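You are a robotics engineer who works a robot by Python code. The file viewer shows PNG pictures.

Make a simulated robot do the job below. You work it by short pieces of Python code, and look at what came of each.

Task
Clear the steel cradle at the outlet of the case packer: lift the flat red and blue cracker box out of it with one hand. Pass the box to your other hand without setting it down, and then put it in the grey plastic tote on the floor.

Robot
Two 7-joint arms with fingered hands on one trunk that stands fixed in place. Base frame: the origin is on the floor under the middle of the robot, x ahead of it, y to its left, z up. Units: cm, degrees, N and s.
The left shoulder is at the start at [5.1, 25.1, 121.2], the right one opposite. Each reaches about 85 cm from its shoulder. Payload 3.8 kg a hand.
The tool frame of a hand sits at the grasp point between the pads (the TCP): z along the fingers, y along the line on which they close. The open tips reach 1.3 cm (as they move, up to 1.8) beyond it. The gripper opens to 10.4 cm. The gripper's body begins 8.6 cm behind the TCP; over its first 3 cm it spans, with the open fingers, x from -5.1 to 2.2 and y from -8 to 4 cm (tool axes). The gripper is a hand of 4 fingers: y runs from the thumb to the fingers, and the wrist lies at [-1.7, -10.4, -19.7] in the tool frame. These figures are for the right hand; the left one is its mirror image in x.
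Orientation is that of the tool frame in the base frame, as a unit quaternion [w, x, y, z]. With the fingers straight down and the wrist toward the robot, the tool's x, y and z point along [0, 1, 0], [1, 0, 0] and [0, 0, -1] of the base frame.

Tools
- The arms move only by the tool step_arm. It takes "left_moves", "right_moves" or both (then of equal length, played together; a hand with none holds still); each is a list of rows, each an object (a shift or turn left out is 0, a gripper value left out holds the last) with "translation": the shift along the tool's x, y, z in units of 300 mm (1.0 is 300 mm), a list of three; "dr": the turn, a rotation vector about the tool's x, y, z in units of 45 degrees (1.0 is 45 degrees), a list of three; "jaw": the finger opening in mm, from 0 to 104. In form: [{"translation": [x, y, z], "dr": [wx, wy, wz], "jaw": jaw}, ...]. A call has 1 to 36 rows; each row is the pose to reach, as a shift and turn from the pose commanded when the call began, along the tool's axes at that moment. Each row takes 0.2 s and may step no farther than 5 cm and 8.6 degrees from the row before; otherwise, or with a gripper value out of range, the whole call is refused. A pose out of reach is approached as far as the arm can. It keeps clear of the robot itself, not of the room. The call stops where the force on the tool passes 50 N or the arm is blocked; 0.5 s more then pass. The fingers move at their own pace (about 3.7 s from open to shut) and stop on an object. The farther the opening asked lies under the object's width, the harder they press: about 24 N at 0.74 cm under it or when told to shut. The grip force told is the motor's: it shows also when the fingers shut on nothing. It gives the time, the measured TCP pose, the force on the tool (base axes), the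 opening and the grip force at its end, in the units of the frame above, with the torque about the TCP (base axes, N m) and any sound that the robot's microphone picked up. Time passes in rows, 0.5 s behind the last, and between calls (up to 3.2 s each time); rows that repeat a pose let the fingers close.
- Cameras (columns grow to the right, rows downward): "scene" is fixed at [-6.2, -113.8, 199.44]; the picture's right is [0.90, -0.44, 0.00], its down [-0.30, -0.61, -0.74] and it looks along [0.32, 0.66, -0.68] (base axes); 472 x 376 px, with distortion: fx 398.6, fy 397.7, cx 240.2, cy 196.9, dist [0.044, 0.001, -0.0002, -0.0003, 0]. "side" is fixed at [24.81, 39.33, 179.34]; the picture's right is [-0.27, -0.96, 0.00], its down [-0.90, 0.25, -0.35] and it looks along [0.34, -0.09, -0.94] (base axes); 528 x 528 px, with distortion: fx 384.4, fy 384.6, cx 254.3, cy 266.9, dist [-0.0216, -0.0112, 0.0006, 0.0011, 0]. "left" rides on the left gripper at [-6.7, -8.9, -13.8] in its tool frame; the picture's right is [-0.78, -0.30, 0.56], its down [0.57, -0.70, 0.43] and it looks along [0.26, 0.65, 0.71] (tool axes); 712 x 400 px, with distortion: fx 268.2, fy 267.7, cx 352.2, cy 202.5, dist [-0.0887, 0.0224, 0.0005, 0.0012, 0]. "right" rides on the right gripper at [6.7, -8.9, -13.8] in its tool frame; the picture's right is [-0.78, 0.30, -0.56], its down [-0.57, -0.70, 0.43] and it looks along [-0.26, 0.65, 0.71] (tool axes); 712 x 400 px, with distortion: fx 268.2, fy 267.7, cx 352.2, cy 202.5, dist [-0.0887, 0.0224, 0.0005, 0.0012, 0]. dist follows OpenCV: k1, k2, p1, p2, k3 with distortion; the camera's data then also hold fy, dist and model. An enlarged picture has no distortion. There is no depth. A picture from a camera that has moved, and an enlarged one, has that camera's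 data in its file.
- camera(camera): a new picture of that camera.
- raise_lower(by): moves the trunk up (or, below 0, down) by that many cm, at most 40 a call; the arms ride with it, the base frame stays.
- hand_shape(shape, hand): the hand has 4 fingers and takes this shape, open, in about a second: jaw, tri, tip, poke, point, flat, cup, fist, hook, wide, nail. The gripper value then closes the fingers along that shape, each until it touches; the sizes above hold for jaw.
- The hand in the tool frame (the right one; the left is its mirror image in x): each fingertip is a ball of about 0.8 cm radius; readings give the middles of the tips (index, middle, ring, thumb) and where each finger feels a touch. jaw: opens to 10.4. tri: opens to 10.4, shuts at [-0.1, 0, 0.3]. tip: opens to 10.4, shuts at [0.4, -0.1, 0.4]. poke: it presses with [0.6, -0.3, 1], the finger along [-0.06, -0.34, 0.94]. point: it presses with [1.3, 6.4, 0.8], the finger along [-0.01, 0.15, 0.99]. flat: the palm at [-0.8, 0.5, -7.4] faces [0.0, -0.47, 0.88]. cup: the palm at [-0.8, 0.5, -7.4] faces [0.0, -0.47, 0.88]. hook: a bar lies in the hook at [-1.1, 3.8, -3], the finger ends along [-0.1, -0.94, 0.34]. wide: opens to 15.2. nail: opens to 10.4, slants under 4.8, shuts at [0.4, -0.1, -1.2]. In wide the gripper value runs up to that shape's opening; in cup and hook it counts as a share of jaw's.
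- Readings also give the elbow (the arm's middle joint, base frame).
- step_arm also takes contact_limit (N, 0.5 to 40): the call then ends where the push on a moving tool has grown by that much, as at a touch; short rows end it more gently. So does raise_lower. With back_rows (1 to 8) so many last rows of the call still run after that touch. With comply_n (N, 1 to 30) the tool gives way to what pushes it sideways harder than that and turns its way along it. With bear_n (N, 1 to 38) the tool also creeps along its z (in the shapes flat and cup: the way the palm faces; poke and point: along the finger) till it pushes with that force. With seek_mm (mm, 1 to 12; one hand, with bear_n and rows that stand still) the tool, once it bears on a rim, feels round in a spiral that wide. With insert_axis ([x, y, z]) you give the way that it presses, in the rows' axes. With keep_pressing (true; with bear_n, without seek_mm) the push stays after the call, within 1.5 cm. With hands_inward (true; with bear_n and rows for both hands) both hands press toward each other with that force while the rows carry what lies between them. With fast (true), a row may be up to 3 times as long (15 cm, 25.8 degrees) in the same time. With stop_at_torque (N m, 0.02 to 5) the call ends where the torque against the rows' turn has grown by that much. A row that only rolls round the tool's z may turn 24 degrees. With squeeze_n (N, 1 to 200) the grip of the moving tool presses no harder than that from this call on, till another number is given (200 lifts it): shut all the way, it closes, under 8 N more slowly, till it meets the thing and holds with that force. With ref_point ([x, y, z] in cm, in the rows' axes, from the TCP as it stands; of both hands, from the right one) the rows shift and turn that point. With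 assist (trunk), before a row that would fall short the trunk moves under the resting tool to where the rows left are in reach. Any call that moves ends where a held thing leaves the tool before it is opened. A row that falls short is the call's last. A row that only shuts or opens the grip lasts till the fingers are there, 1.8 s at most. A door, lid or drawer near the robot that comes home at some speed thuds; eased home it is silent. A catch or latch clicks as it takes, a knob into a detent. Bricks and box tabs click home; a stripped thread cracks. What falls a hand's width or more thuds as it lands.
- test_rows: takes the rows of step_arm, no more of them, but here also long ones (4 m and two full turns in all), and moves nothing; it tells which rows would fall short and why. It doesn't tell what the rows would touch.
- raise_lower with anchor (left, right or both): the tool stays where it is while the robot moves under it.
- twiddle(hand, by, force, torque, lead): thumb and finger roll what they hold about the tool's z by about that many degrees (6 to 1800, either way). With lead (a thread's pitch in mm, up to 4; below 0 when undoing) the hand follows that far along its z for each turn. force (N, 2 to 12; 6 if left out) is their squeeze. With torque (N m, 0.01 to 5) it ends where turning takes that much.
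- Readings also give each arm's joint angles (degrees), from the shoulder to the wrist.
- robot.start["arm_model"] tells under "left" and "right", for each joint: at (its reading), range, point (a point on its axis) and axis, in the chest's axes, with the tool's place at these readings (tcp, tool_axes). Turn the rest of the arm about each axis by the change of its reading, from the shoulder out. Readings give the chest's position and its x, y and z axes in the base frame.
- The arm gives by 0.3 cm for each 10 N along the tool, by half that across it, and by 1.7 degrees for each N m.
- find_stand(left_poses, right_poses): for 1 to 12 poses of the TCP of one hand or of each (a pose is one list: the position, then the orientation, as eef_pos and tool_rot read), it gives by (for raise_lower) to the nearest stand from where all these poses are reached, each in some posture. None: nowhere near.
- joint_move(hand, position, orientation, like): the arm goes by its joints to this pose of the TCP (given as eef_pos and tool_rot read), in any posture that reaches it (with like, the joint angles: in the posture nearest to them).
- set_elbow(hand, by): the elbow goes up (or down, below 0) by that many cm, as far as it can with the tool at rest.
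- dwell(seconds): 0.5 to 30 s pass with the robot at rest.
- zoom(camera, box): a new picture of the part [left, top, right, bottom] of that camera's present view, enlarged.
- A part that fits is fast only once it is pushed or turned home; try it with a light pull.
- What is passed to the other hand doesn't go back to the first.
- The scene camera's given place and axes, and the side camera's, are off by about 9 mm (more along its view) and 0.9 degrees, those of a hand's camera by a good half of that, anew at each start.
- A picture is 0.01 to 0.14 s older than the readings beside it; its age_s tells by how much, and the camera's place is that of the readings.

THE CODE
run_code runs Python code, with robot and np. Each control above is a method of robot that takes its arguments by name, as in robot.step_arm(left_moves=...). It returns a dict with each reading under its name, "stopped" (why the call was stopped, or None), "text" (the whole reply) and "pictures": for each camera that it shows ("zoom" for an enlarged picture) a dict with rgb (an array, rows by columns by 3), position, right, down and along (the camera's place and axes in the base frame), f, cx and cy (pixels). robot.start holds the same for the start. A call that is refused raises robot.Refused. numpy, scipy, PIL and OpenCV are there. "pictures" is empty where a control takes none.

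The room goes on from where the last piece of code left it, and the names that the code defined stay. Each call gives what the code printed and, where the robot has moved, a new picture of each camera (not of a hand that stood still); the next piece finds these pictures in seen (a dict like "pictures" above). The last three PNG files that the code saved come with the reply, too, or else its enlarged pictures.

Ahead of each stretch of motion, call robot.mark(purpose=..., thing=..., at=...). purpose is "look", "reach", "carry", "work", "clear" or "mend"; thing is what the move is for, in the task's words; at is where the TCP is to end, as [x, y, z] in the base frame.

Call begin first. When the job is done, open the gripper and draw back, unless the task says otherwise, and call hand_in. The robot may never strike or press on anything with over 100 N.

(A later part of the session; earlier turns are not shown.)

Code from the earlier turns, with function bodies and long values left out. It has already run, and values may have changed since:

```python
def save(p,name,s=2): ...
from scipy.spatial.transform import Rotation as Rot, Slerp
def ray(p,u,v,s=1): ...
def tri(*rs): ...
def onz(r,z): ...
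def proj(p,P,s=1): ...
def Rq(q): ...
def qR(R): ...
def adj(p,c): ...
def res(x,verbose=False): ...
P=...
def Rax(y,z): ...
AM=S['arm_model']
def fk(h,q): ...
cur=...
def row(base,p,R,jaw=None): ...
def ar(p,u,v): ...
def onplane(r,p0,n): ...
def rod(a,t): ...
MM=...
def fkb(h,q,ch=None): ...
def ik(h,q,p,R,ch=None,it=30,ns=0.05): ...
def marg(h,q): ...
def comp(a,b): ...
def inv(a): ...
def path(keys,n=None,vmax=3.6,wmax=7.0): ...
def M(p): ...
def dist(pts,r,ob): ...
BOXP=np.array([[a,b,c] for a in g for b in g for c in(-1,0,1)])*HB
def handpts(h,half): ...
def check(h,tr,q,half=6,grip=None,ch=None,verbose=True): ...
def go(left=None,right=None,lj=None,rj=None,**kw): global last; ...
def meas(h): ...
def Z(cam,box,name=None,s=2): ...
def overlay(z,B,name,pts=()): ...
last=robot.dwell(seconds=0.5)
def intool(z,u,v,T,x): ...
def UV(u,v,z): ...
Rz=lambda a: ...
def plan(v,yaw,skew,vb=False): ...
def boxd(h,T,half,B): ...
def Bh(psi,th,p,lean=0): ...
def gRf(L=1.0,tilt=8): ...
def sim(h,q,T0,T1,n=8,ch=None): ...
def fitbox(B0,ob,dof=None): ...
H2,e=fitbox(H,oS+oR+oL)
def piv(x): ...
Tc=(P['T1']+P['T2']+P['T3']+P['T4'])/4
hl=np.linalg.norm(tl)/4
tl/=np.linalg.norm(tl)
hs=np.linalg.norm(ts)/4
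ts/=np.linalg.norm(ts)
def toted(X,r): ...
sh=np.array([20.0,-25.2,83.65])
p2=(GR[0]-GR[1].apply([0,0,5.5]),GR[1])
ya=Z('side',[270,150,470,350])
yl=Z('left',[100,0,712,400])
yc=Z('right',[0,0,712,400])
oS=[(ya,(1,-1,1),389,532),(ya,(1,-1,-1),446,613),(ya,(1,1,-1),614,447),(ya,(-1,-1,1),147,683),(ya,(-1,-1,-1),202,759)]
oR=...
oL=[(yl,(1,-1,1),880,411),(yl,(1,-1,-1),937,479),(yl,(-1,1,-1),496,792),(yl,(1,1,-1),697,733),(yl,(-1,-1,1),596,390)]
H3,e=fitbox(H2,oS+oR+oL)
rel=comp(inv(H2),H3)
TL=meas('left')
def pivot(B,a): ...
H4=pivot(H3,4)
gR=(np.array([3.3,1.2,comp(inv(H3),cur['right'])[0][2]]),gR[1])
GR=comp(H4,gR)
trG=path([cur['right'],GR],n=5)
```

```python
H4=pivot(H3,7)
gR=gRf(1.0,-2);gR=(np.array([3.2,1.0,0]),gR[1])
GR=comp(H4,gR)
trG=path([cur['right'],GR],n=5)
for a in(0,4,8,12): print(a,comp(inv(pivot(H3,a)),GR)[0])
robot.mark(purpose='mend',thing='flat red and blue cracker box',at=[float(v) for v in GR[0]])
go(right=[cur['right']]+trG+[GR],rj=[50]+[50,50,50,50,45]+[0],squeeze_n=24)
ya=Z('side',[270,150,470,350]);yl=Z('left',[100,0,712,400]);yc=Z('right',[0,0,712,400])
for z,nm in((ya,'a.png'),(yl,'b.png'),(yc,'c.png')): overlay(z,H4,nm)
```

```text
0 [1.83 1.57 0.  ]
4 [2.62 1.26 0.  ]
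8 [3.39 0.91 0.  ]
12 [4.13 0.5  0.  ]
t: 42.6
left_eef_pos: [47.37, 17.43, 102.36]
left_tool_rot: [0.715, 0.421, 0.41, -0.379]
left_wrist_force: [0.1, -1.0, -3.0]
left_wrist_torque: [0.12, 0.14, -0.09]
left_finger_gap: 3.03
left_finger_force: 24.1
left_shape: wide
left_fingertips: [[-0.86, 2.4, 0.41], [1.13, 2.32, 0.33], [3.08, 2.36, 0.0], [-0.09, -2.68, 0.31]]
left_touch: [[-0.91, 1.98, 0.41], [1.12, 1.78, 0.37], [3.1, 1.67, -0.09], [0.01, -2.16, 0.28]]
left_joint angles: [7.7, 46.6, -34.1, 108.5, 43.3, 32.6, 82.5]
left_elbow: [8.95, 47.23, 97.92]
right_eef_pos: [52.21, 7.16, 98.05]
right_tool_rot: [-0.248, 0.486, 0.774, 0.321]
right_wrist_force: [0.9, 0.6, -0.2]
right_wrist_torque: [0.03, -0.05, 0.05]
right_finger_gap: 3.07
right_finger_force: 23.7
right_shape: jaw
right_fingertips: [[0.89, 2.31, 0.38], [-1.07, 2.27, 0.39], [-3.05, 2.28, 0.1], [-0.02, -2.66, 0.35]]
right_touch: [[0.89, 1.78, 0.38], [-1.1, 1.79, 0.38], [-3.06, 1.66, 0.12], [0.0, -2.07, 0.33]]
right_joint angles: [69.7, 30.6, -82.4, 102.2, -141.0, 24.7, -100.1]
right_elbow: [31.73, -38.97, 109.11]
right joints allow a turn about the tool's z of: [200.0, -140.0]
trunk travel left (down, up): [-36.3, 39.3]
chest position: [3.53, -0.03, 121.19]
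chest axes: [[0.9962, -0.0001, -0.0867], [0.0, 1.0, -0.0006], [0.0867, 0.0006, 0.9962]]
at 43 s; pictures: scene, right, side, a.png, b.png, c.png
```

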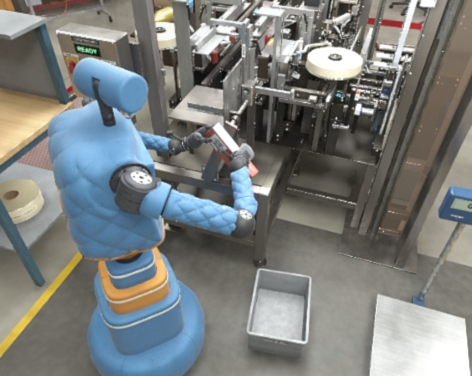

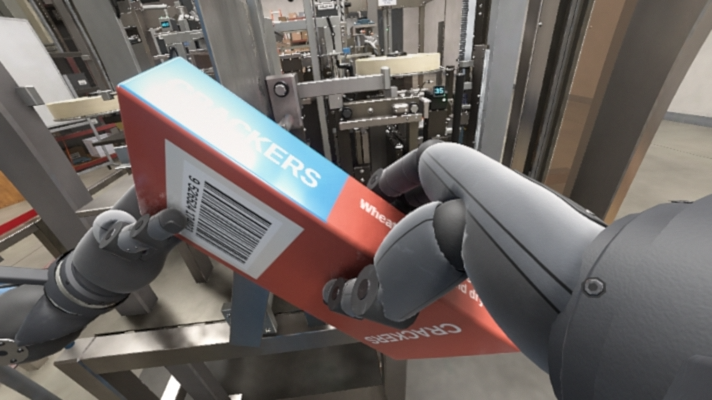

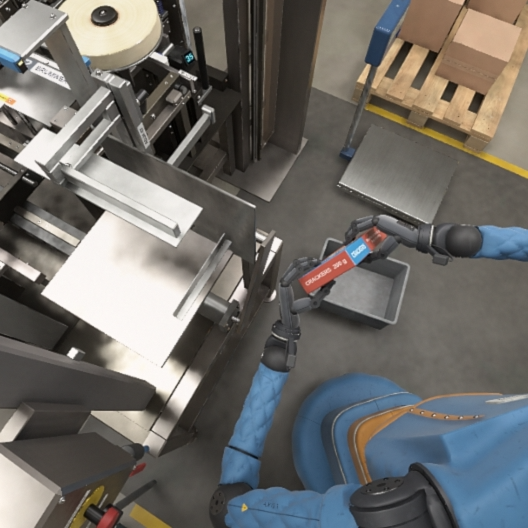

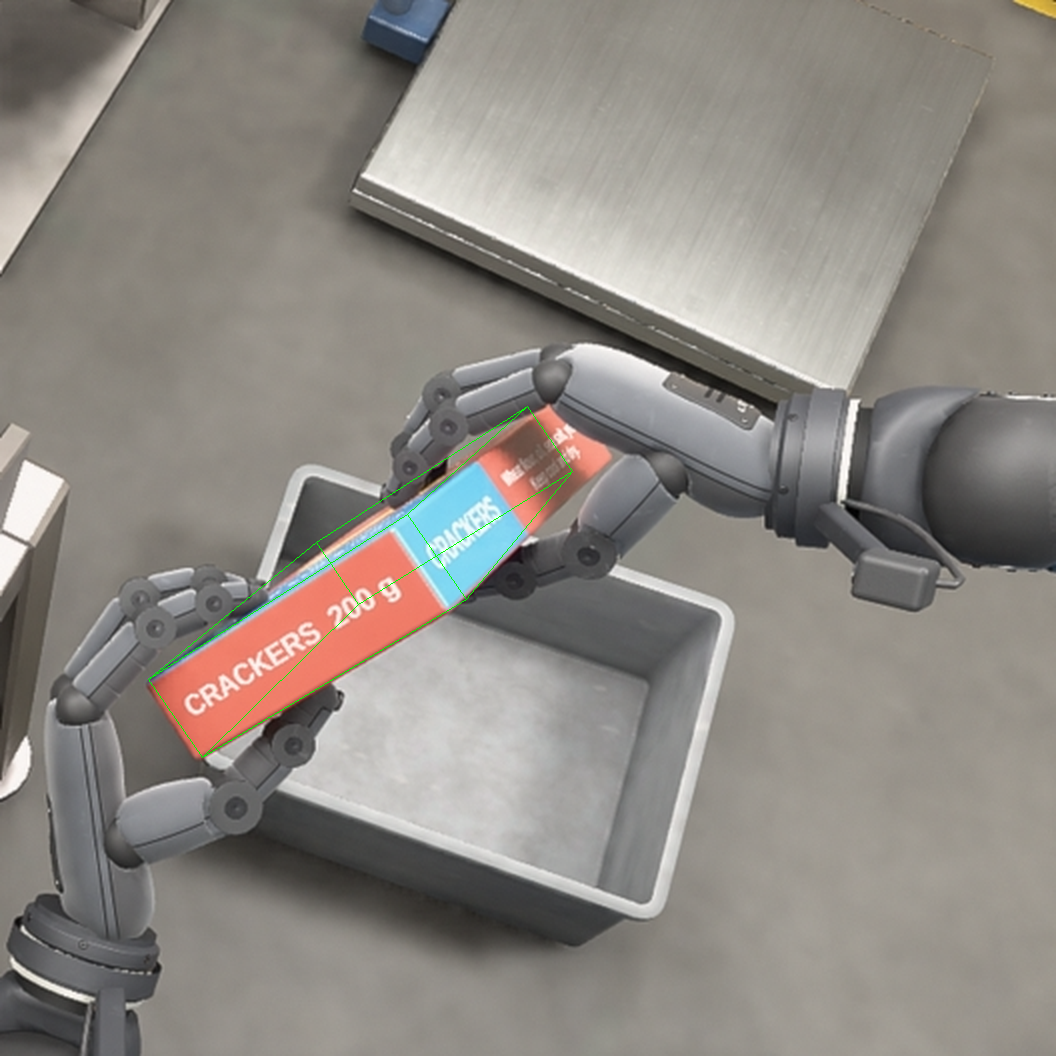

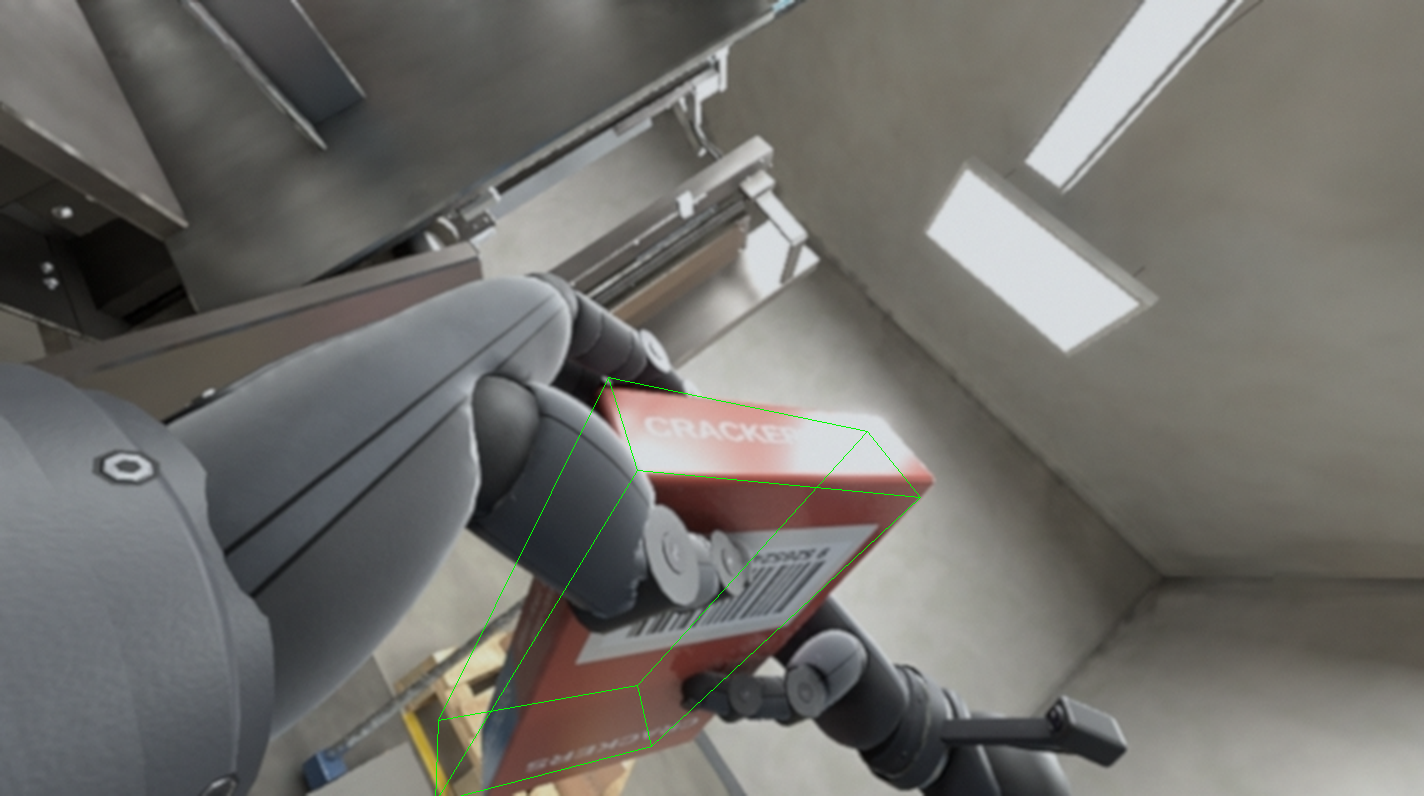

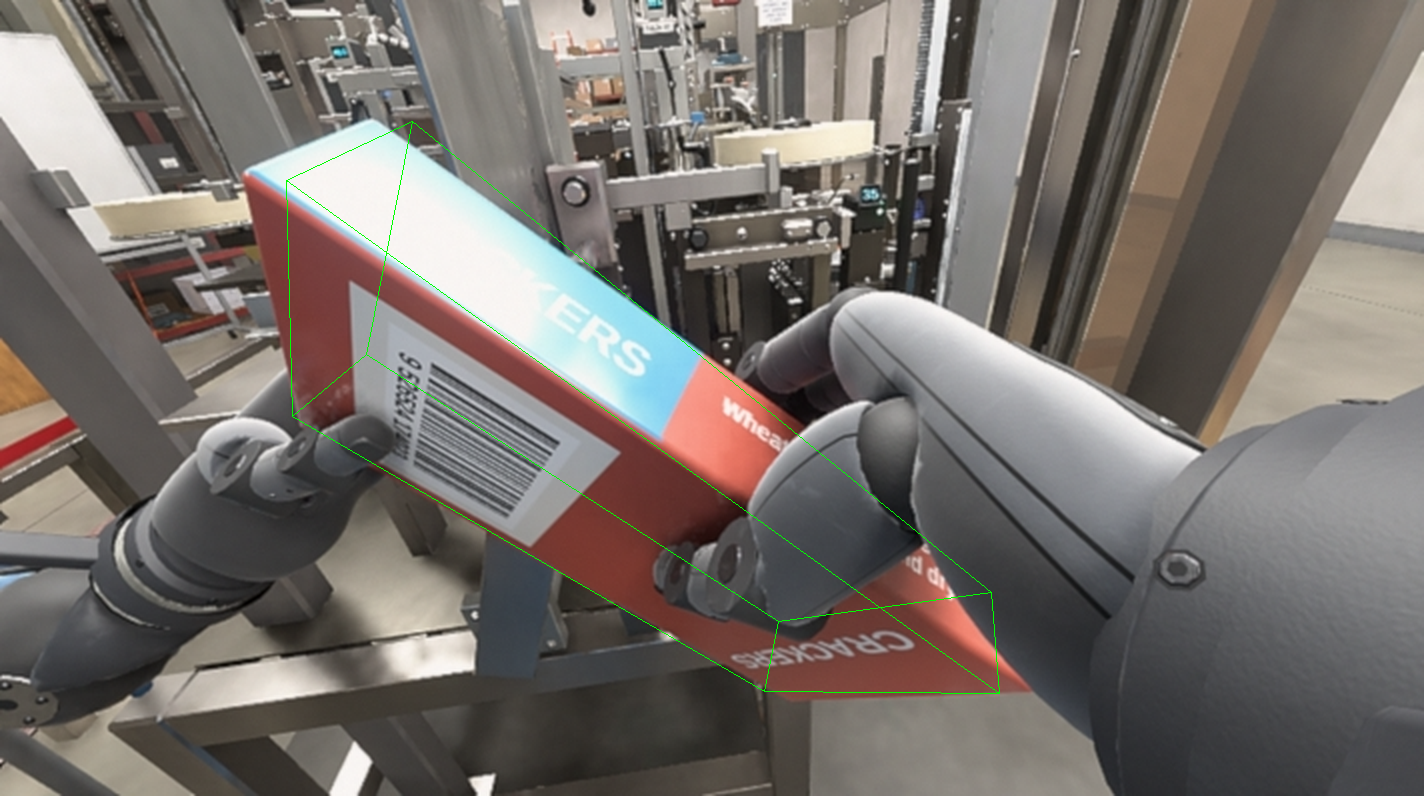

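```python
H4=pivot(H3,0.5)
Lp=(cur['left'][0]-cur['left'][1].apply([0,0,10.5]),cur['left'][1]);print(Lp[0])
trL=path([cur['left'],Lp],vmax=3)
check('left',trL,last['left_joint angles'],4.5)
print([round(float(boxd('left',T,3.8,H4)),1) for T in trL])
robot.mark(purpose='clear',thing='flat red and blue cracker box',at=[float(v) for v in Lp[0]])
go(left=[cur['left']]+trL,lj=[58]+list(np.linspace(63,85,len(trL))))
yl=Z('left',[100,0,712,400]);yc=Z('right',[0,0,712,400]);ya=Z('side',[270,150,470,350])
for z,nm in((ya,'a.png'),(yl,'b.png'),(yc,'c.png')): overlay(z,H4,nm)
```

```text
[44.64 27.04 98.97]
0 [ 47.3  18.  102.1] [  8.  47. -35. 107.  43.  34.  84.] 0.0 [ 9. 48. 98.]
3 [ 45.7  23.3 100.2] [  5.  54. -35. 103.  42.  44.  90.] 0.0 [  8.  50. 101.]
6 [44.6 27.  99. ] [  2.  58. -35. 100.  42.  50.  94.] 0.0 [  7.  52. 103.]
{('hand', 'brk3'): (4.6, 6), ('hand', 'brk4'): (4.3, 6)}
[0.3, 0.5, 0.8, 1.4, 3.0, 4.3, 4.8]
t: 46.3
left_eef_pos: [44.64, 27.07, 99.13]
left_tool_rot: [0.715, 0.421, 0.41, -0.379]
left_wrist_force: [-0.4, 0.0, -0.6]
left_wrist_torque: [0.01, 0.0, 0.0]
left_finger_gap: 8.71
left_finger_force: 0.1
left_shape: wide
left_fingertips: [[-1.09, 5.06, 0.43], [1.08, 4.96, 0.4], [3.34, 4.97, 0.14], [0.04, -5.14, 0.22]]
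left_joint angles: [1.4, 58.5, -33.7, 100.8, 41.6, 49.9, 93.2]
left_elbow: [6.58, 52.06, 102.73]
right_eef_pos: [52.19, 7.14, 97.87]
right_tool_rot: [-0.247, 0.486, 0.775, 0.321]
right_wrist_force: [0.8, -0.3, 0.2]
right_wrist_torque: [-0.09, -0.04, 0.04]
right_finger_gap: 2.98
right_finger_force: 24.6
right_shape: jaw
right_fingertips: [[0.89, 2.31, 0.38], [-1.07, 2.27, 0.39], [-3.05, 2.28, 0.1], [-0.02, -2.66, 0.35]]
right_touch: [[0.9, 1.79, 0.42], [-1.1, 1.81, 0.34], [-3.09, 1.72, 0.1], [0.01, -2.31, 0.33]]
right_joint angles: [69.6, 30.5, -82.4, 102.2, -141.0, 24.8, -100.0]
right_elbow: [31.73, -38.97, 109.11]
left joints allow a turn about the tool's z of: [110.0, -60.0]
trunk travel left (down, up): [-36.3, 39.3]
chest position: [3.52, 0.01, 121.19]
chest axes: [[0.9962, -0.0001, -0.0867], [0.0, 1.0, -0.0009], [0.0867, 0.0009, 0.9962]]
at 46 s; pictures: scene, left, side, a.png, b.png, c.png
```

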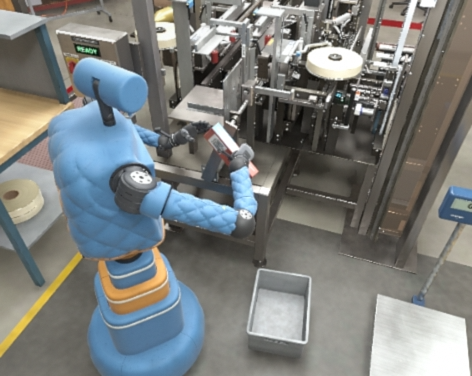

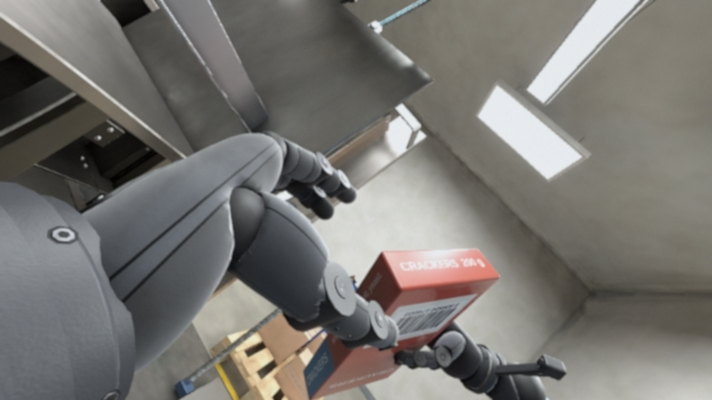

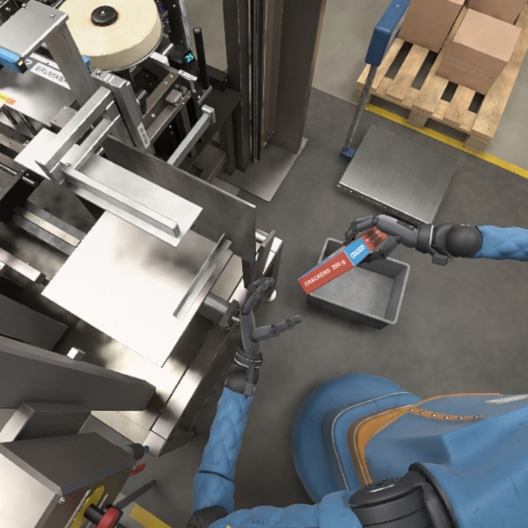

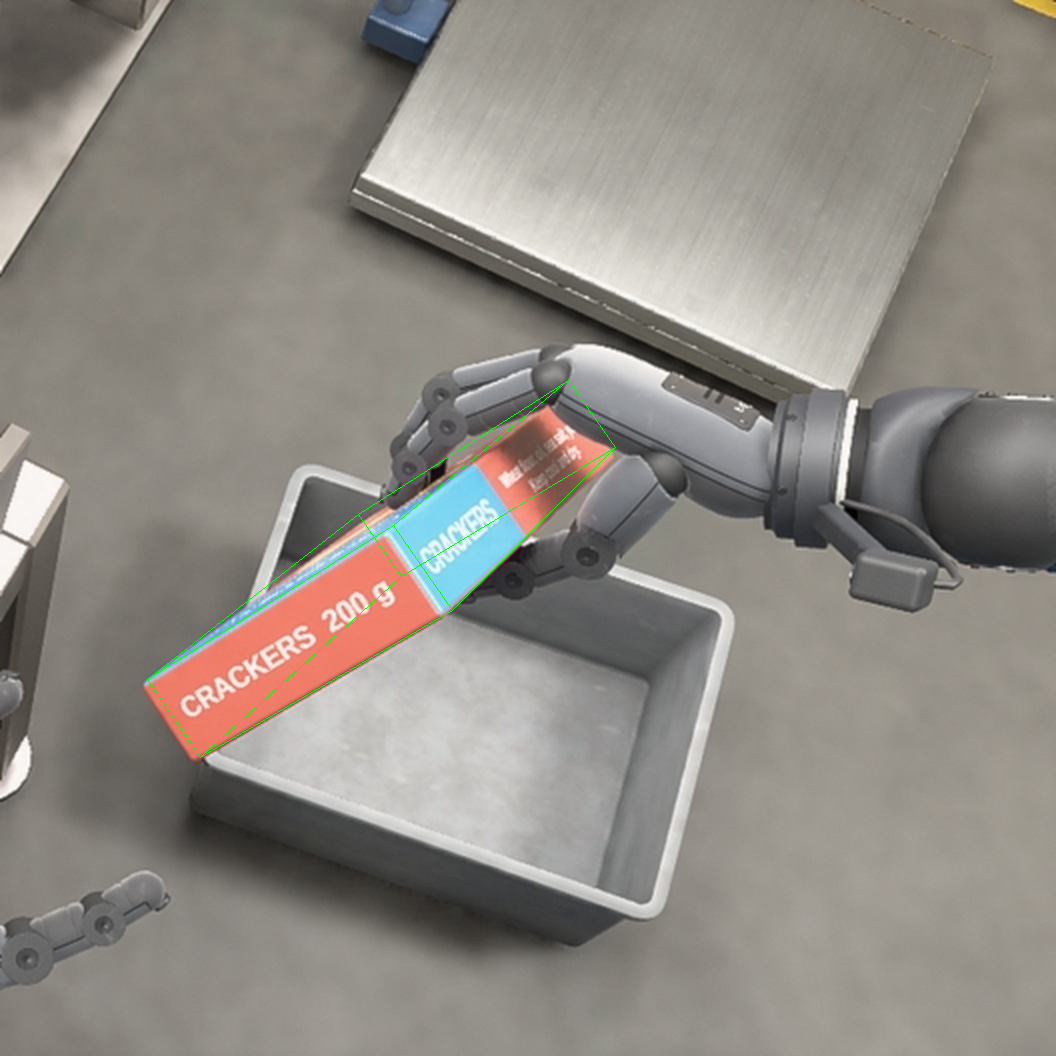

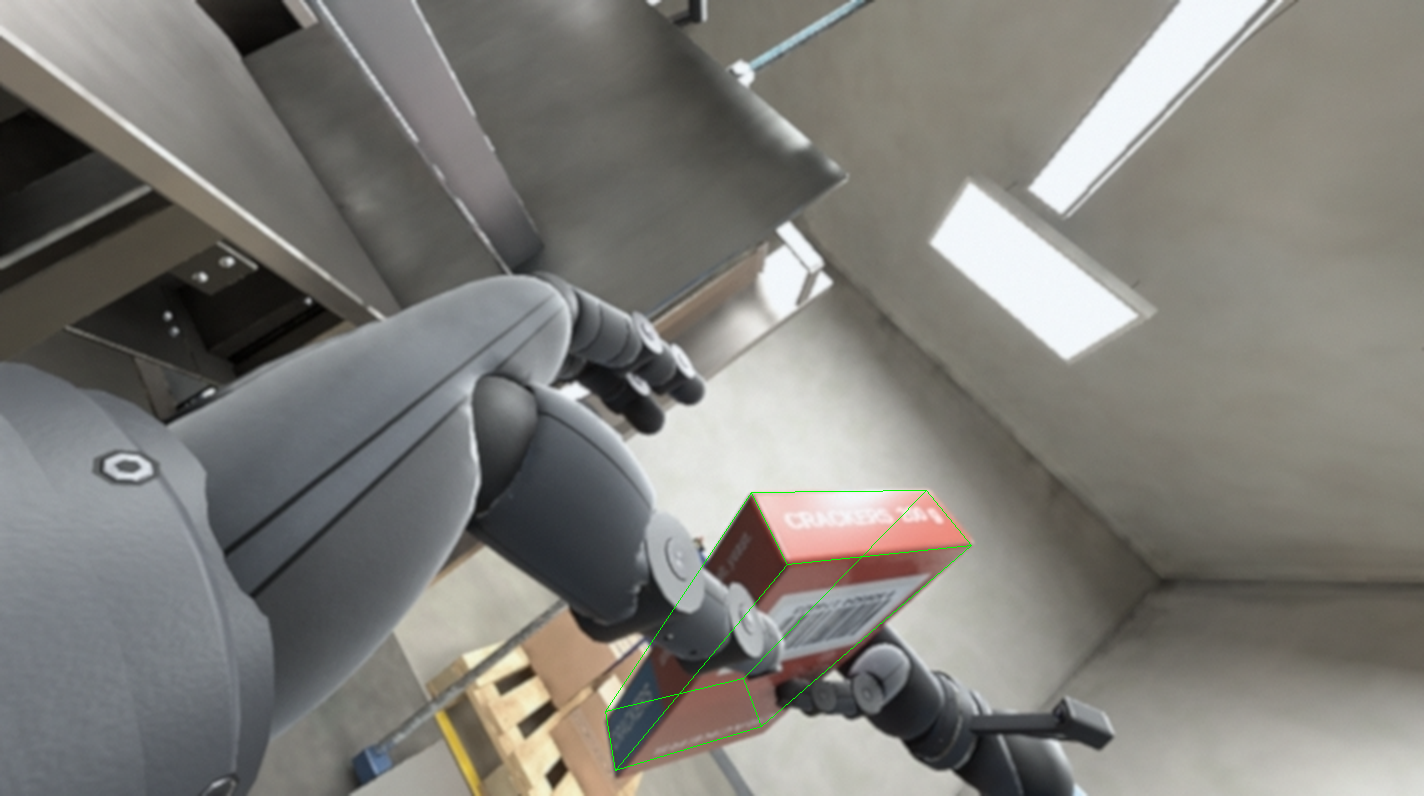

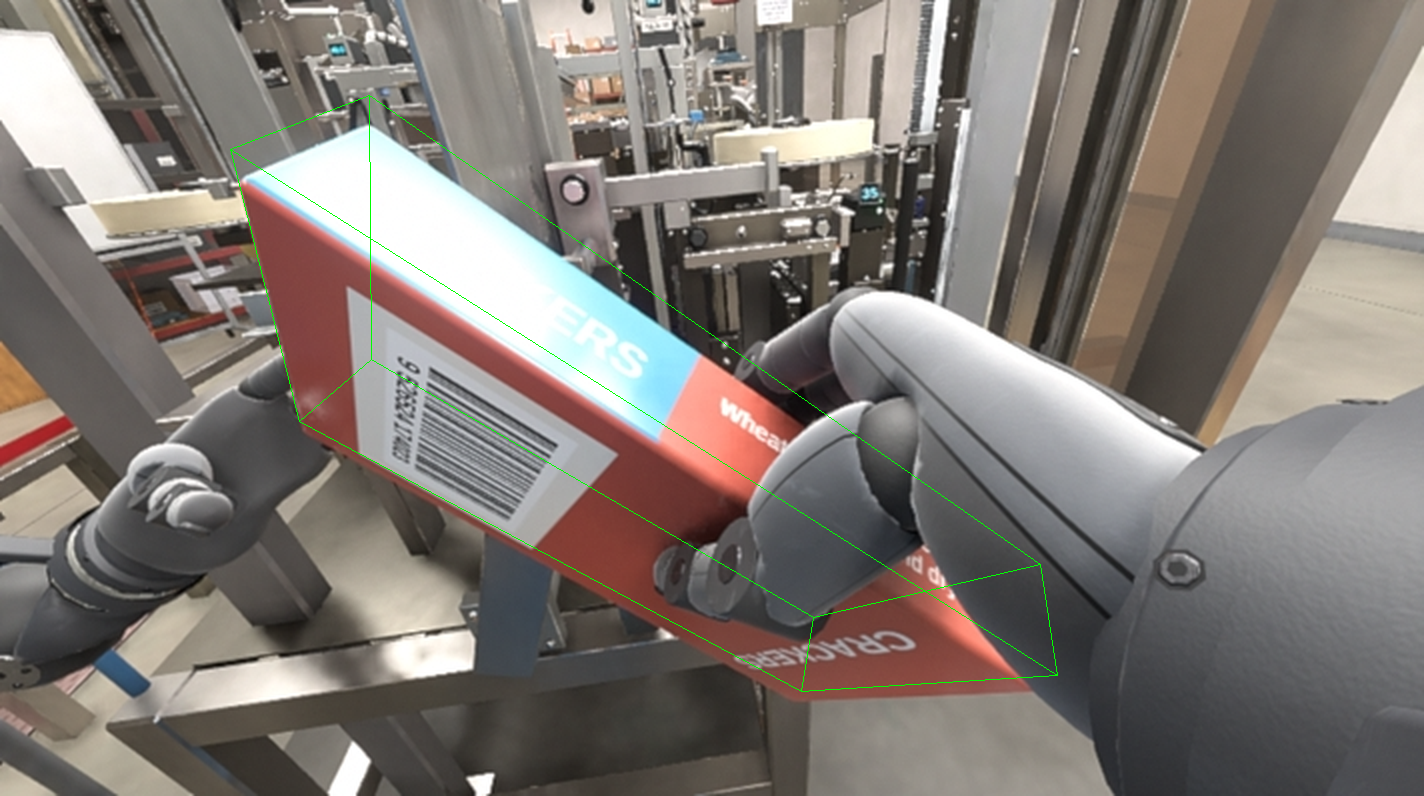

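```python
oS=[(ya,(1,-1,1),386,533),(ya,(1,-1,-1),443,615),(ya,(1,1,-1),612,447),(ya,(-1,-1,1),143,685),(ya,(-1,-1,-1),197,763)]
oL=[(yl,(1,-1,1),927,493),(yl,(1,-1,-1),973,546),(yl,(-1,-1,1),752,492),(yl,(-1,-1,-1),790,563),(yl,(-1,1,-1),616,776)]
H5,e=fitbox(H4,oS+oL);print(e);gR=comp(inv(H5),meas('right'));print(gR[0],np.degrees((gRf(0,0)[1].inv()*gR[1]).as_rotvec()))
gR=(np.array([gR[0][0],gR[0][1],0.2]),gRf(0,4.5)[1])
BT=Bh(-24,0,[58.7,-20.2,6.87]);TT=comp(BT,gR);print(TT[0],np.linalg.norm(TT[0]+TT[1].apply([-1.7,-10.4,-19.7])-sh))
up=(TT[0]+[0,0,59.5],TT[1])
sl=Slerp([0,1],Rot.concatenate([cur['right'][1],up[1]]))
trC=path([cur['right'],(np.array([55.5,-10,87.]),sl(.6)),up],vmax=3.0,wmax=5.5);print(len(trC))
qr=check('right',trC,last['right_joint angles'],2.8,grip=gR)
Lp2=(cur['left'][0]+[-4.5,1,2],cur['left'][1])
trL=path([cur['left'],Lp2],n=6);ql=check('left',trL,last['left_joint angles'],5);trL+=[Lp2]*(len(trC)-6)
for f in(0.25,.5,.75,1):
    ch=(np.array([3.5+15*f**1.3,0,121.2-36.8*f]),Rot.from_euler('y',5+22*f**1.3,degrees=True).as_matrix())
    ql=check('left',[(Lp2[0]-[0,0,36.3*f],Lp2[1])],ql,5,ch=ch);qr=check('right',[(up[0]-[0,0,36.3*f],up[1])],qr,2.8,grip=gR,ch=ch)
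go(left=trL,right=trC,test=True)
```

```text
[ 1.21 -2.24  3.59  0.84  0.39  3.44  0.48  1.36 -0.18  0.9  -0.26 -5.18
 -0.04 -2.59 -1.8   0.03 -2.23  2.6  -0.6  -3.59]
[ 2.08  1.84 -0.08] [-0.68  4.58 -0.26]
[ 58.13 -21.97   8.95] 61.74688688353038
19
0 [52.4  6.7 97.7] [  70.   31.  -82.  101. -140.   26. -100.] 0.0 [ 32. -39. 109.]
3 [53.5  0.7 94.9] [  68.   36.  -80.  106. -144.   39.  -96.] 0.0 [ 30. -41. 109.]
6 [54.7 -5.7 90.7] [  66.   39.  -80.  107. -148.   50.  -92.] 0.0 [ 29. -43. 109.]
9 [ 55.7 -11.2  85.8] [  64.   40.  -82.  103. -152.   57.  -89.] 0.0 [ 28. -43. 108.]
12 [ 56.7 -16.   79.8] [  62.   38.  -85.   95. -156.   59.  -87.] 0.0 [ 28. -43. 106.]
15 [ 57.7 -20.   72.8] [  59.   34.  -88.   82. -159.   58.  -84.] 0.0 [ 28. -40. 104.]
18 [ 58.1 -22.   68.5] [  57.   30.  -91.   72. -161.   55.  -82.] 0.0 [ 28. -38. 103.]
{}
0 [44.3 27.1 99.1] [  1.  59. -34. 100.  41.  50.  94.] 0.0 [  7.  52. 103.]
3 [ 41.2  27.8 100.5] [ -6.  64. -30. 107.  45.  53.  90.] 0.0 [  5.  53. 105.]
5 [ 40.1  28.  101. ] [ -9.  66. -29. 109.  47.  54.  88.] 0.0 [  4.  54. 106.]
{('hand', 'brk3'): (4.8, 0), ('hand', 'brk4'): (4.1, 0)}
0 [40.1 28.  91.9] [-12.  68. -27. 112.  48.  57.  86.] 0.0 [ 5. 54. 99.]
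{}
0 [ 58.1 -22.   59.4] [  59.   32.  -91.   78. -163.   58.  -79.] 0.0 [ 30. -40.  94.]
{}
0 [40.1 28.  82.8] [-17.  72. -23. 116.  50.  62.  81.] 0.0 [ 8. 55. 91.]
{}
0 [ 58.1 -22.   50.3] [  68.   36. -100.   87. -164.   61.  -70.] 0.002 [ 33. -42.  86.]
{}
0 [40.1 28.  73.7] [-23.  76. -20. 120.  51.  69.  76.] 0.0 [11. 56. 85.]
{('hand', 'brk0'): (3.6, 0), ('hand', 'brk1'): (4.5, 0)}
0 [ 58.1 -22.   41.2] [  80.   38. -111.   97. -164.   65.  -60.] 0.036 [ 38. -43.  78.]
{}
0 [40.1 28.  64.7] [-29.  81. -17. 123.  50.  78.  70.] 0.0 [17. 57. 78.]
{('hand', 'brk0'): (3.6, 0)}
0 [ 58.1 -22.   32.2] [  92.   38. -123.  105. -164.   69.  -49.] 0.082 [ 44. -43.  71.]
{}
every row is in reach
left fingertips at the last pose, as now bent (base frame): [[44.2, 29.6, 103.7], [45.0, 29.2, 101.7], [45.8, 29.0, 99.5], [35.6, 25.8, 99.7]]
right fingertips at the last pose, as now bent (base frame): [[60.5, -22.2, 68.2], [59.7, -24.0, 68.0], [58.9, -25.8, 68.2], [55.6, -21.0, 68.2]]
at 46 s; pictures: scene, side
```

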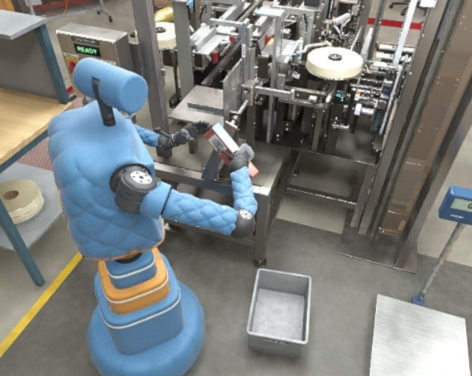

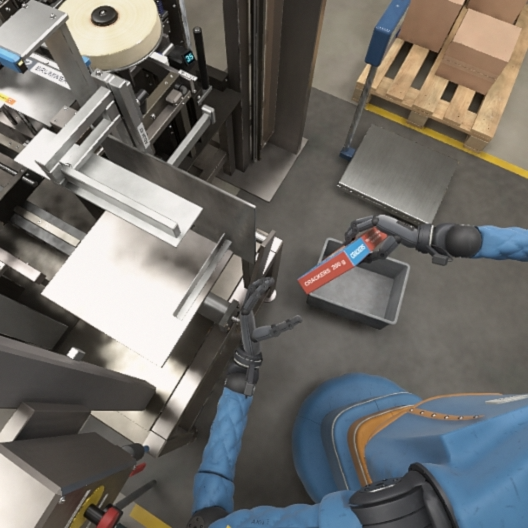

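```python
def sweep(h,q,T,ch):
    rg=MM[h][3].copy();MM[h][3][:]=rg*3;MM[h][3][3]=[2,144]
    q0=ik(h,q,*T,ch,ns=0,it=100)[0];out=[]
    for sg in(-1,1):
        q=q0.copy();nv=None
        for k in range(9):
            x,Rr,pts,ax=fkb(h,q,ch);J=np.r_[np.cross(ax,x-pts).T/30,ax.T];n=np.linalg.svd(J)[2][-1]
            n=n*sg if nv is None else n*np.sign(n@nv);nv=n
            if k%2==0: out.append((sg*k,q.round(),pts[3].round()))
            q=ik(h,q+15*n,*T,ch,ns=0)[0]
    MM[h][3][:]=rg
    for o_ in sorted(out,key=lambda o:o[0]): print(*o_)
print('up');sweep('right',[57,30,-91,72,-161,55,-82],up,None)
print('low');sweep('right',[57,30,-91,72,-161,55,-82],(up[0]-[0,0,36.3],up[1]),ch)
print('end');sweep('right',[57,30,-91,72,-161,55,-82],(TT[0]+[0,0,1],TT[1]),ch)
```

```text
up
-8 [  23.   -0.   -8.   71. -196.   56. -141.] [ 18. -24.  91.]
-6 [  26.   12.  -27.   71. -187.   59. -125.] [ 19. -30.  92.]
-4 [  34.   22.  -47.   71. -177.   59. -110.] [ 22. -35.  95.]
-2 [  45.   28.  -69.   71. -168.   58.  -96.] [ 25. -38.  99.]
0 [  57.   30.  -91.   71. -161.   55.  -82.] [ 28. -38. 103.]
0 [  57.   30.  -91.   71. -161.   55.  -82.] [ 28. -38. 103.]
2 [  69.   27. -113.   71. -153.   50.  -68.] [ 32. -37. 107.]
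4 [  80.   21. -134.   71. -147.   44.  -54.] [ 34. -35. 111.]
6 [  87.   11. -154.   71. -143.   36.  -37.] [ 36. -30. 114.]
8 [  90.   -0. -172.   71. -142.   28.  -18.] [ 37. -25. 116.]
low
-8 [  19.    6.  -13.  105. -197.   65. -136.] [ 18. -28.  51.]
-6 [  25.   22.  -29.  105. -192.   69. -118.] [ 21. -36.  53.]
-4 [  35.   34.  -46.  105. -186.   72. -101.] [ 26. -41.  56.]
-2 [  49.   41.  -66.  105. -181.   73.  -86.] [ 31. -44.  60.]
0 [  65.   44.  -87.  105. -176.   72.  -72.] [ 36. -45.  64.]
0 [  65.   44.  -87.  105. -176.   72.  -72.] [ 36. -45.  64.]
2 [  81.   42. -108.  105. -171.   71.  -59.] [ 40. -45.  68.]
4 [  95.   36. -128.  105. -167.   68.  -45.] [ 45. -42.  72.]
6 [ 107.   26. -146.  105. -163.   64.  -28.] [ 49. -38.  76.]
8 [ 114.   11. -162.  105. -159.   59.  -10.] [ 52. -31.  79.]
end
-8 [  37.   -6.    6.   35. -244.   15. -103.] [ 29. -22.  53.]
-6 [  38.    1.  -17.   35. -233.   21.  -91.] [ 29. -25.  53.]
-4 [  41.    7.  -40.   35. -221.   27.  -79.] [ 30. -27.  53.]
-2 [  46.   11.  -63.   35. -210.   31.  -67.] [ 32. -29.  54.]
0 [  53.   12.  -87.   35. -198.   34.  -55.] [ 34. -29.  55.]
0 [  53.   12.  -87.   35. -198.   34.  -55.] [ 34. -29.  55.]
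2 [  59.   11. -110.   35. -186.   35.  -42.] [ 36. -29.  56.]
4 [  65.    8. -134.   35. -174.   35.  -30.] [ 38. -27.  57.]
6 [  69.    2. -157.   35. -161.   34.  -17.] [ 40. -25.  58.]
8 [  70.   -4. -180.   35. -149.   31.   -5.] [ 40. -23.  58.]
at 46 s; pictures: none, as the robot has not moved
```

```python
c0=np.array(AM['right']['point'][1]);Rl=Rot.from_euler('y',27,degrees=True).as_matrix();chL=(sh-Rl@c0,Rl)
def bestpost(h,T,ch,q=[55,20,-90,45,-170,35,-70]):
    rg=MM[h][3].copy();MM[h][3][:]=rg*4;MM[h][3][3]=[2,144]
    q0,e,_=ik(h,q,*T,ch,ns=0,it=80);b=(-999,None)
    if e<6e-3:
      for sg in(-1,1):
        q=q0.copy();nv=None
        for k in range(12):
            for c in (q,q*[1,1,1,1,1,-1,1]+[0,0,0,0,180,0,-180],q*[1,1,1,1,1,-1,1]+[0,0,0,0,-180,0,180]):
                m=np.delete(np.minimum(c-rg[:,0],rg[:,1]-c),3).min()
                if m>b[0]: b=(m,c.round())
            x,Rr,pts,ax=fkb(h,q,ch);J=np.r_[np.cross(ax,x-pts).T/30,ax.T];n=np.linalg.svd(J)[2][-1]
            n=n*sg if nv is None else n*np.sign(n@nv);nv=n
            q=ik(h,q+15*n,*T,ch,ns=0,it=10)[0]
    MM[h][3][:]=rg;return b
hp,hr=handpts('right',3.8)
for tilt in(4.5,12,20):
  for psi in(-80,-72,-60,-48,-36,-24,-15,-8,0,6):
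    best=[]
    for x in np.arange(55,68,.5):
        for y in np.arange(-28,-15,.5):
            B=Bh(psi,0,[x,y,6.87])
            if toted(B[0]+B[1].apply(BOXP[[0,2,36,38]]),0)<1.5: continue
            T=comp(B,(gR[0],gRf(0,tilt)[1]));d=np.linalg.norm(T[0]+T[1].apply([-1.7,-10.4,-19.7])-sh)
            if toted(T[0]+T[1].apply(hp),hr)>1.3: best.append((round(float(d),2),float(x),float(y)))
    if not best: continue
    d,x,y=min(best);T=comp(Bh(psi,0,[x,y,6.87+max(0,d-61.4)/.88]),(gR[0],gRf(0,tilt)[1]))
    m,q=bestpost('right',T,chL);print(tilt,psi,d,x,y,round(m),q)
```

```text
4.5 -80 65.54 61.0 -25.5 26 [  67.    3. -118.   27. -135.   58.  -29.]
4.5 -72 64.73 60.5 -24.0 25 [  66.    3. -121.   28. -139.   55.  -30.]
4.5 -60 63.53 59.5 -22.0 18 [  65.    3. -125.   29. -146.   51.  -30.]
4.5 -48 62.26 58.0 -20.5 10 [  63.    3. -129.   30. -154.   46.  -30.]
4.5 -36 61.69 58.0 -20.5 2 [  65.    2. -145.   30. -155.   38.  -25.]
4.5 -24 61.42 58.0 -20.5 -2 [  65.    4. -148.   30. -166.   33.  -21.]
4.5 -15 61.83 59.0 -21.5 -14 [  67.    3. -161.   30. -173.   27.  -11.]
4.5 -8 62.44 60.0 -22.5 -15 [  68.    6. -158.   30.   -7.  -24. -187.]
4.5 0 63.08 60.5 -24.0 6 [  44.   11.  -31.   30. -158.    6. -166.]
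4.5 6 63.77 61.0 -25.0 14 [  51.   18.  -61.   29. -150.    1. -150.]
12 -80 64.73 61.0 -25.5 19 [  65.    4. -118.   28. -145.   55.  -18.]
12 -72 63.97 60.5 -24.0 15 [  66.    2. -132.   29. -141.   51.  -15.]
12 -60 62.88 59.5 -22.0 11 [  64.    2. -136.   30. -149.   46.  -14.]
12 -48 61.97 58.5 -20.5 6 [  63.    3. -140.   30. -158.   42.  -13.]
12 -36 61.41 58.0 -20.5 -6 [  63.    4. -143.   30. -170.   36.  -10.]
12 -24 61.4 58.0 -20.5 -9 [  64.    4. -156.   30.    2.  -31. -180.]
12 -15 62.06 59.0 -21.5 -4 [  66.    8. -151.   30.  -16.  -27. -176.]
12 -8 62.89 60.0 -22.5 8 [  42.   11.  -30.   30. -156.    3. -159.]
12 0 63.8 60.5 -24.0 24 [  51.   19.  -68.   30. -136.   -3. -148.]
12 6 64.69 61.0 -25.0 35 [  59.   22.  -95.   29. -129.   -9. -135.]
20 -80 64.34 61.0 -25.5 17 [  64.    4. -128.   30. -147.   53.   -2.]
20 -72 64.01 61.5 -24.5 12 [  64.    4. -131.   30. -152.   49.   -3.]
20 -60 63.35 61.5 -23.5 3 [  64.    5. -135.   30. -161.   43.   -2.]
20 -48 62.61 60.5 -22.0 -2 [  64.    4. -149.   30. -165.   38.    6.]
20 -36 62.15 59.5 -21.5 -2 [  64.    6. -149.   30.   -1.  -34. -169.]
20 -24 61.85 58.0 -20.5 5 [  36.    2.   -4.   30. -159.   -2. -166.]
20 -15 62.75 59.0 -21.5 17 [  40.   12.  -35.   30. -146.   -3. -155.]
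20 -8 63.79 60.0 -22.5 29 [  48.   19.  -64.   30. -135.   -6. -142.]
20 0 64.97 60.5 -24.0 42 [  59.   22. -100.   30. -121.  -14. -130.]
20 6 66.05 61.0 -25.0 31 [  65.   23. -116.   28. -123.  -20. -118.]
at 46 s; pictures: none, as the robot has not moved
```

```python
for psi,th in((-43,0),(-50,0),(-43,-8)):
    print('psi',psi,th)
    for z in(100,85,70,60):
        T=comp(Bh(psi,th,[58.3,-20.5,z]),gR);m,q=bestpost('right',T,None);print(' high',z,round(m),q)
    for z in(60,48,36,28,20,14,10,8):
        T=comp(Bh(psi,th,[58.3,-20.5,z]),gR);m,q=bestpost('right',T,chL);print(' low',z,round(m),q)
```

```text
psi -43 0
 high 100 31 [ 115.   35. -116.  104. -114.   82.  -64.]
 high 85 32 [  93.   34. -113.   98. -132.   78.  -58.]
 high 70 22 [  77.   24. -119.   77. -142.   65.  -52.]
 high 60 21 [  65.   13. -122.   52. -143.   52.  -51.]
 low 60 23 [ 140.   42. -120.  136. -117.   92.  -41.]
 low 48 23 [ 118.   40. -122.  130. -138.   92.  -37.]
 low 36 14 [ 105.   33. -129.  114. -150.   83.  -30.]
 low 28 10 [  96.   27. -133.  100. -154.   76.  -26.]
 low 20 8 [  87.   19. -137.   82. -156.   66.  -22.]
 low 14 8 [  79.   12. -139.   63. -155.   57.  -21.]
 low 10 6 [  72.    6. -141.   46. -153.   49.  -22.]
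 low 8 6 [  64.    4. -131.   33. -158.   44.  -29.]
psi -50 0
 high 100 27 [ 113.   33. -114.  102. -112.   88.  -59.]
 high 85 32 [  91.   32. -111.   96. -131.   83.  -54.]
 high 70 24 [  76.   23. -117.   75. -140.   69.  -48.]
 high 60 23 [  64.   11. -120.   49. -141.   56.  -49.]
 low 60 22 [ 145.   36. -125.  135. -111.   90.  -32.]
 low 48 20 [ 123.   34. -127.  128. -131.   91.  -26.]
 low 36 18 [ 103.   32. -127.  113. -146.   87.  -26.]
 low 28 14 [  95.   25. -131.   98. -150.   79.  -22.]
 low 20 12 [  86.   18. -134.   80. -152.   69.  -20.]
 low 14 10 [  78.   11. -137.   61. -151.   60.  -20.]
 low 10 9 [  68.    8. -128.   43. -155.   53.  -27.]
 low 8 11 [  63.    2. -129.   28. -153.   46.  -30.]
psi -43 -8
 high 100 29 [ 116.   29. -117.   97. -108.   86.  -70.]
 high 85 33 [  94.   28. -114.   92. -126.   82.  -64.]
 high 70 27 [  78.   19. -120.   71. -134.   69.  -60.]
 high 60 23 [  65.    7. -124.   43. -133.   55.  -63.]
 low 60 20 [ 140.   37. -119.  131. -109.   95.  -46.]
 low 48 20 [ 119.   35. -121.  125. -129.   95.  -41.]
 low 36 20 [ 100.   32. -120.  110. -144.   90.  -42.]
 low 28 15 [  92.   26. -124.   96. -149.   82.  -39.]
 low 20 13 [  84.   19. -127.   78. -151.   71.  -37.]
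 low 14 14 [  77.   12. -130.   59. -150.   62.  -37.]
 low 10 16 [  69.    5. -131.   40. -148.   53.  -40.]
 low 8 16 [  63.   -2. -131.   22. -144.   45.  -46.]
at 46 s; pictures: none, as the robot has not moved
```

```python
off=np.array([-14.9,0,37.5])
for psi,th in((-36,0),(-43,0),(-50,0),(-46,-6)):
    TT=comp(Bh(psi,th,[58.3,-20.5,6.87]),gR)
    up=(TT[0]+[0,0,72],TT[1])
    tr=path([cur['right'],up],n=14)+[(up[0]+[-7,0,0],up[1])]+[(TT[0]+off+[0,0,dz],TT[1]) for dz in(35,30,25,20,16,12,9,6,4,3,2,1,0)]
    print(psi,th,len(tr));go(right=tr,test=True)
```

```text
-36 0 28
every row is in reach
right fingertips at the last pose, as now bent (base frame): [[44.8, -22.8, 46.2], [43.6, -24.4, 46.0], [42.5, -26.0, 46.1], [40.2, -20.6, 46.2]]
-43 0 28
every row is in reach
right fingertips at the last pose, as now bent (base frame): [[44.5, -23.0, 46.2], [43.2, -24.4, 46.0], [41.8, -25.9, 46.1], [40.3, -20.2, 46.2]]
-50 0 28
every row is in reach
right fingertips at the last pose, as now bent (base frame): [[44.2, -23.1, 46.2], [42.7, -24.4, 46.0], [41.2, -25.7, 46.1], [40.3, -19.8, 46.2]]
-46 -6 28
right hand would fall short: row 28 (row 28: the arm is stretched; short by 0.4 cm and 0.0 degrees; the last pose is in reach with the trunk moved by -5.0 cm; with assist the robot looks for a place from which the rows are in reach)
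right fingertips at the last pose, as now bent (base frame): [[44.5, -22.9, 46.2], [43.1, -24.3, 46.3], [41.7, -25.6, 46.6], [40.4, -19.9, 46.4]]
at 46 s; pictures: scene, side
```

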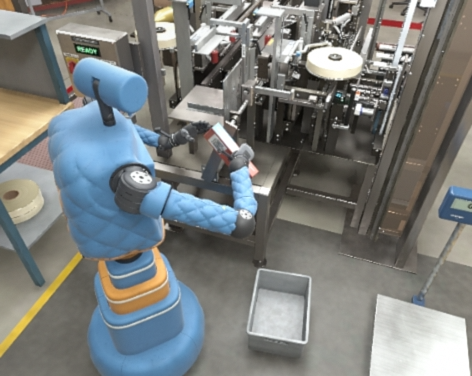

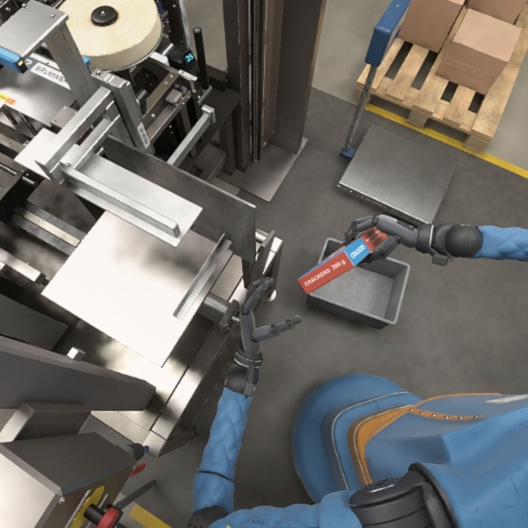

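```python
BT=Bh(-43,0,[58.3,-20.5,6.87]);TT=comp(BT,gR)
up=(TT[0]+[0,0,72],TT[1])
trC=path([cur['right'],up],vmax=3.0,wmax=6);print(len(trC))
check('right',trC,last['right_joint angles'],2.8,grip=gR,verbose=False)
Lp2=(cur['left'][0]+[-5,0.5,3],cur['left'][1])
trL=path([cur['left'],Lp2],n=7);trL+=[Lp2]*(len(trC)-7)
robot.mark(purpose='carry',thing='flat red and blue cracker box',at=[float(v) for v in TT[0]])
r=go(left=trL,right=trC)
if not r['stopped']:
    last=robot.raise_lower(by=-36.3);print(last['text'])
```

```text
18
{}
t: 50.6
left_eef_pos: [39.6, 27.55, 102.18]
left_tool_rot: [0.715, 0.421, 0.41, -0.379]
left_wrist_force: [0.4, 1.1, 0.2]
left_wrist_torque: [-0.01, 0.01, -0.05]
left_finger_gap: 8.71
left_finger_force: 0.0
left_shape: wide
left_fingertips: [[-1.09, 5.06, 0.43], [1.08, 4.96, 0.4], [3.34, 4.97, 0.14], [0.04, -5.14, 0.22]]
left_joint angles: [-12.2, 67.1, -27.0, 112.4, 48.8, 53.1, 85.8]
left_elbow: [3.67, 54.01, 107.4]
right_eef_pos: [57.01, -22.11, 81.03]
right_tool_rot: [-0.017, 0.917, 0.398, 0.035]
right_wrist_force: [0.5, -0.1, 0.9]
right_wrist_torque: [-0.05, -0.01, 0.03]
right_finger_gap: 2.77
right_finger_force: 24.4
right_shape: jaw
right_fingertips: [[0.88, 2.24, 0.5], [-1.07, 2.27, 0.39], [-3.13, 2.28, -0.06], [0.08, -2.63, 0.31]]
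right_touch: [[0.92, 1.89, 0.56], [-1.15, 1.81, 0.38], [-3.07, 1.63, 0.03], [0.0, -2.06, 0.25]]
right_joint angles: [62.6, 34.3, -81.5, 92.4, -154.0, 86.1, -73.0]
right_elbow: [29.19, -40.69, 106.55]
left joints allow a turn about the tool's z of: [340.0, -90.0]
right joints allow a turn about the tool's z of: [100.0, -80.0]
trunk travel left (down, up): [-36.3, 39.3]
chest position: [3.5, 0.15, 121.31]
chest axes: [[0.9963, 0.0, -0.0861], [0.0, 1.0, -0.0006], [0.0861, 0.0006, 0.9963]]
t: 55.5
left_eef_pos: [39.53, 27.34, 65.83]
left_tool_rot: [0.715, 0.42, 0.41, -0.379]
left_wrist_force: [-0.1, -0.7, 0.2]
left_wrist_torque: [0.03, 0.0, -0.01]
left_finger_gap: 8.71
left_finger_force: 0.1
left_shape: wide
left_fingertips: [[-1.09, 5.06, 0.43], [1.08, 4.96, 0.4], [3.34, 4.97, 0.14], [0.04, -5.14, 0.22]]
left_joint angles: [-37.1, 78.4, -6.7, 126.2, 48.5, 74.6, 69.5]
left_elbow: [14.55, 56.39, 78.9]
right_eef_pos: [57.12, -22.07, 44.91]
right_tool_rot: [-0.015, 0.916, 0.399, 0.038]
right_wrist_force: [0.6, -0.1, -0.6]
right_wrist_torque: [-0.02, 0.04, -0.05]
right_finger_gap: 2.77
right_finger_force: 23.8
right_shape: jaw
right_fingertips: [[0.88, 2.24, 0.5], [-1.13, 2.4, 0.36], [-3.21, 2.39, 0.01], [0.04, -2.59, 0.26]]
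right_touch: [[0.93, 1.9, 0.47], [-1.08, 1.75, 0.38], [-3.11, 1.81, 0.02], [0.01, -2.08, 0.24]]
right_joint angles: [77.5, 45.3, -84.1, 123.9, -161.0, 101.9, -59.7]
right_elbow: [38.5, -45.78, 68.18]
trunk travel left (down, up): [0.0, 75.6]
chest position: [18.21, 0.05, 84.88]
chest axes: [[0.8787, -0.0002, -0.4774], [0.0, 1.0, -0.0005], [0.4774, 0.0004, 0.8787]]
at 56 s; pictures: scene, right, left, side
```

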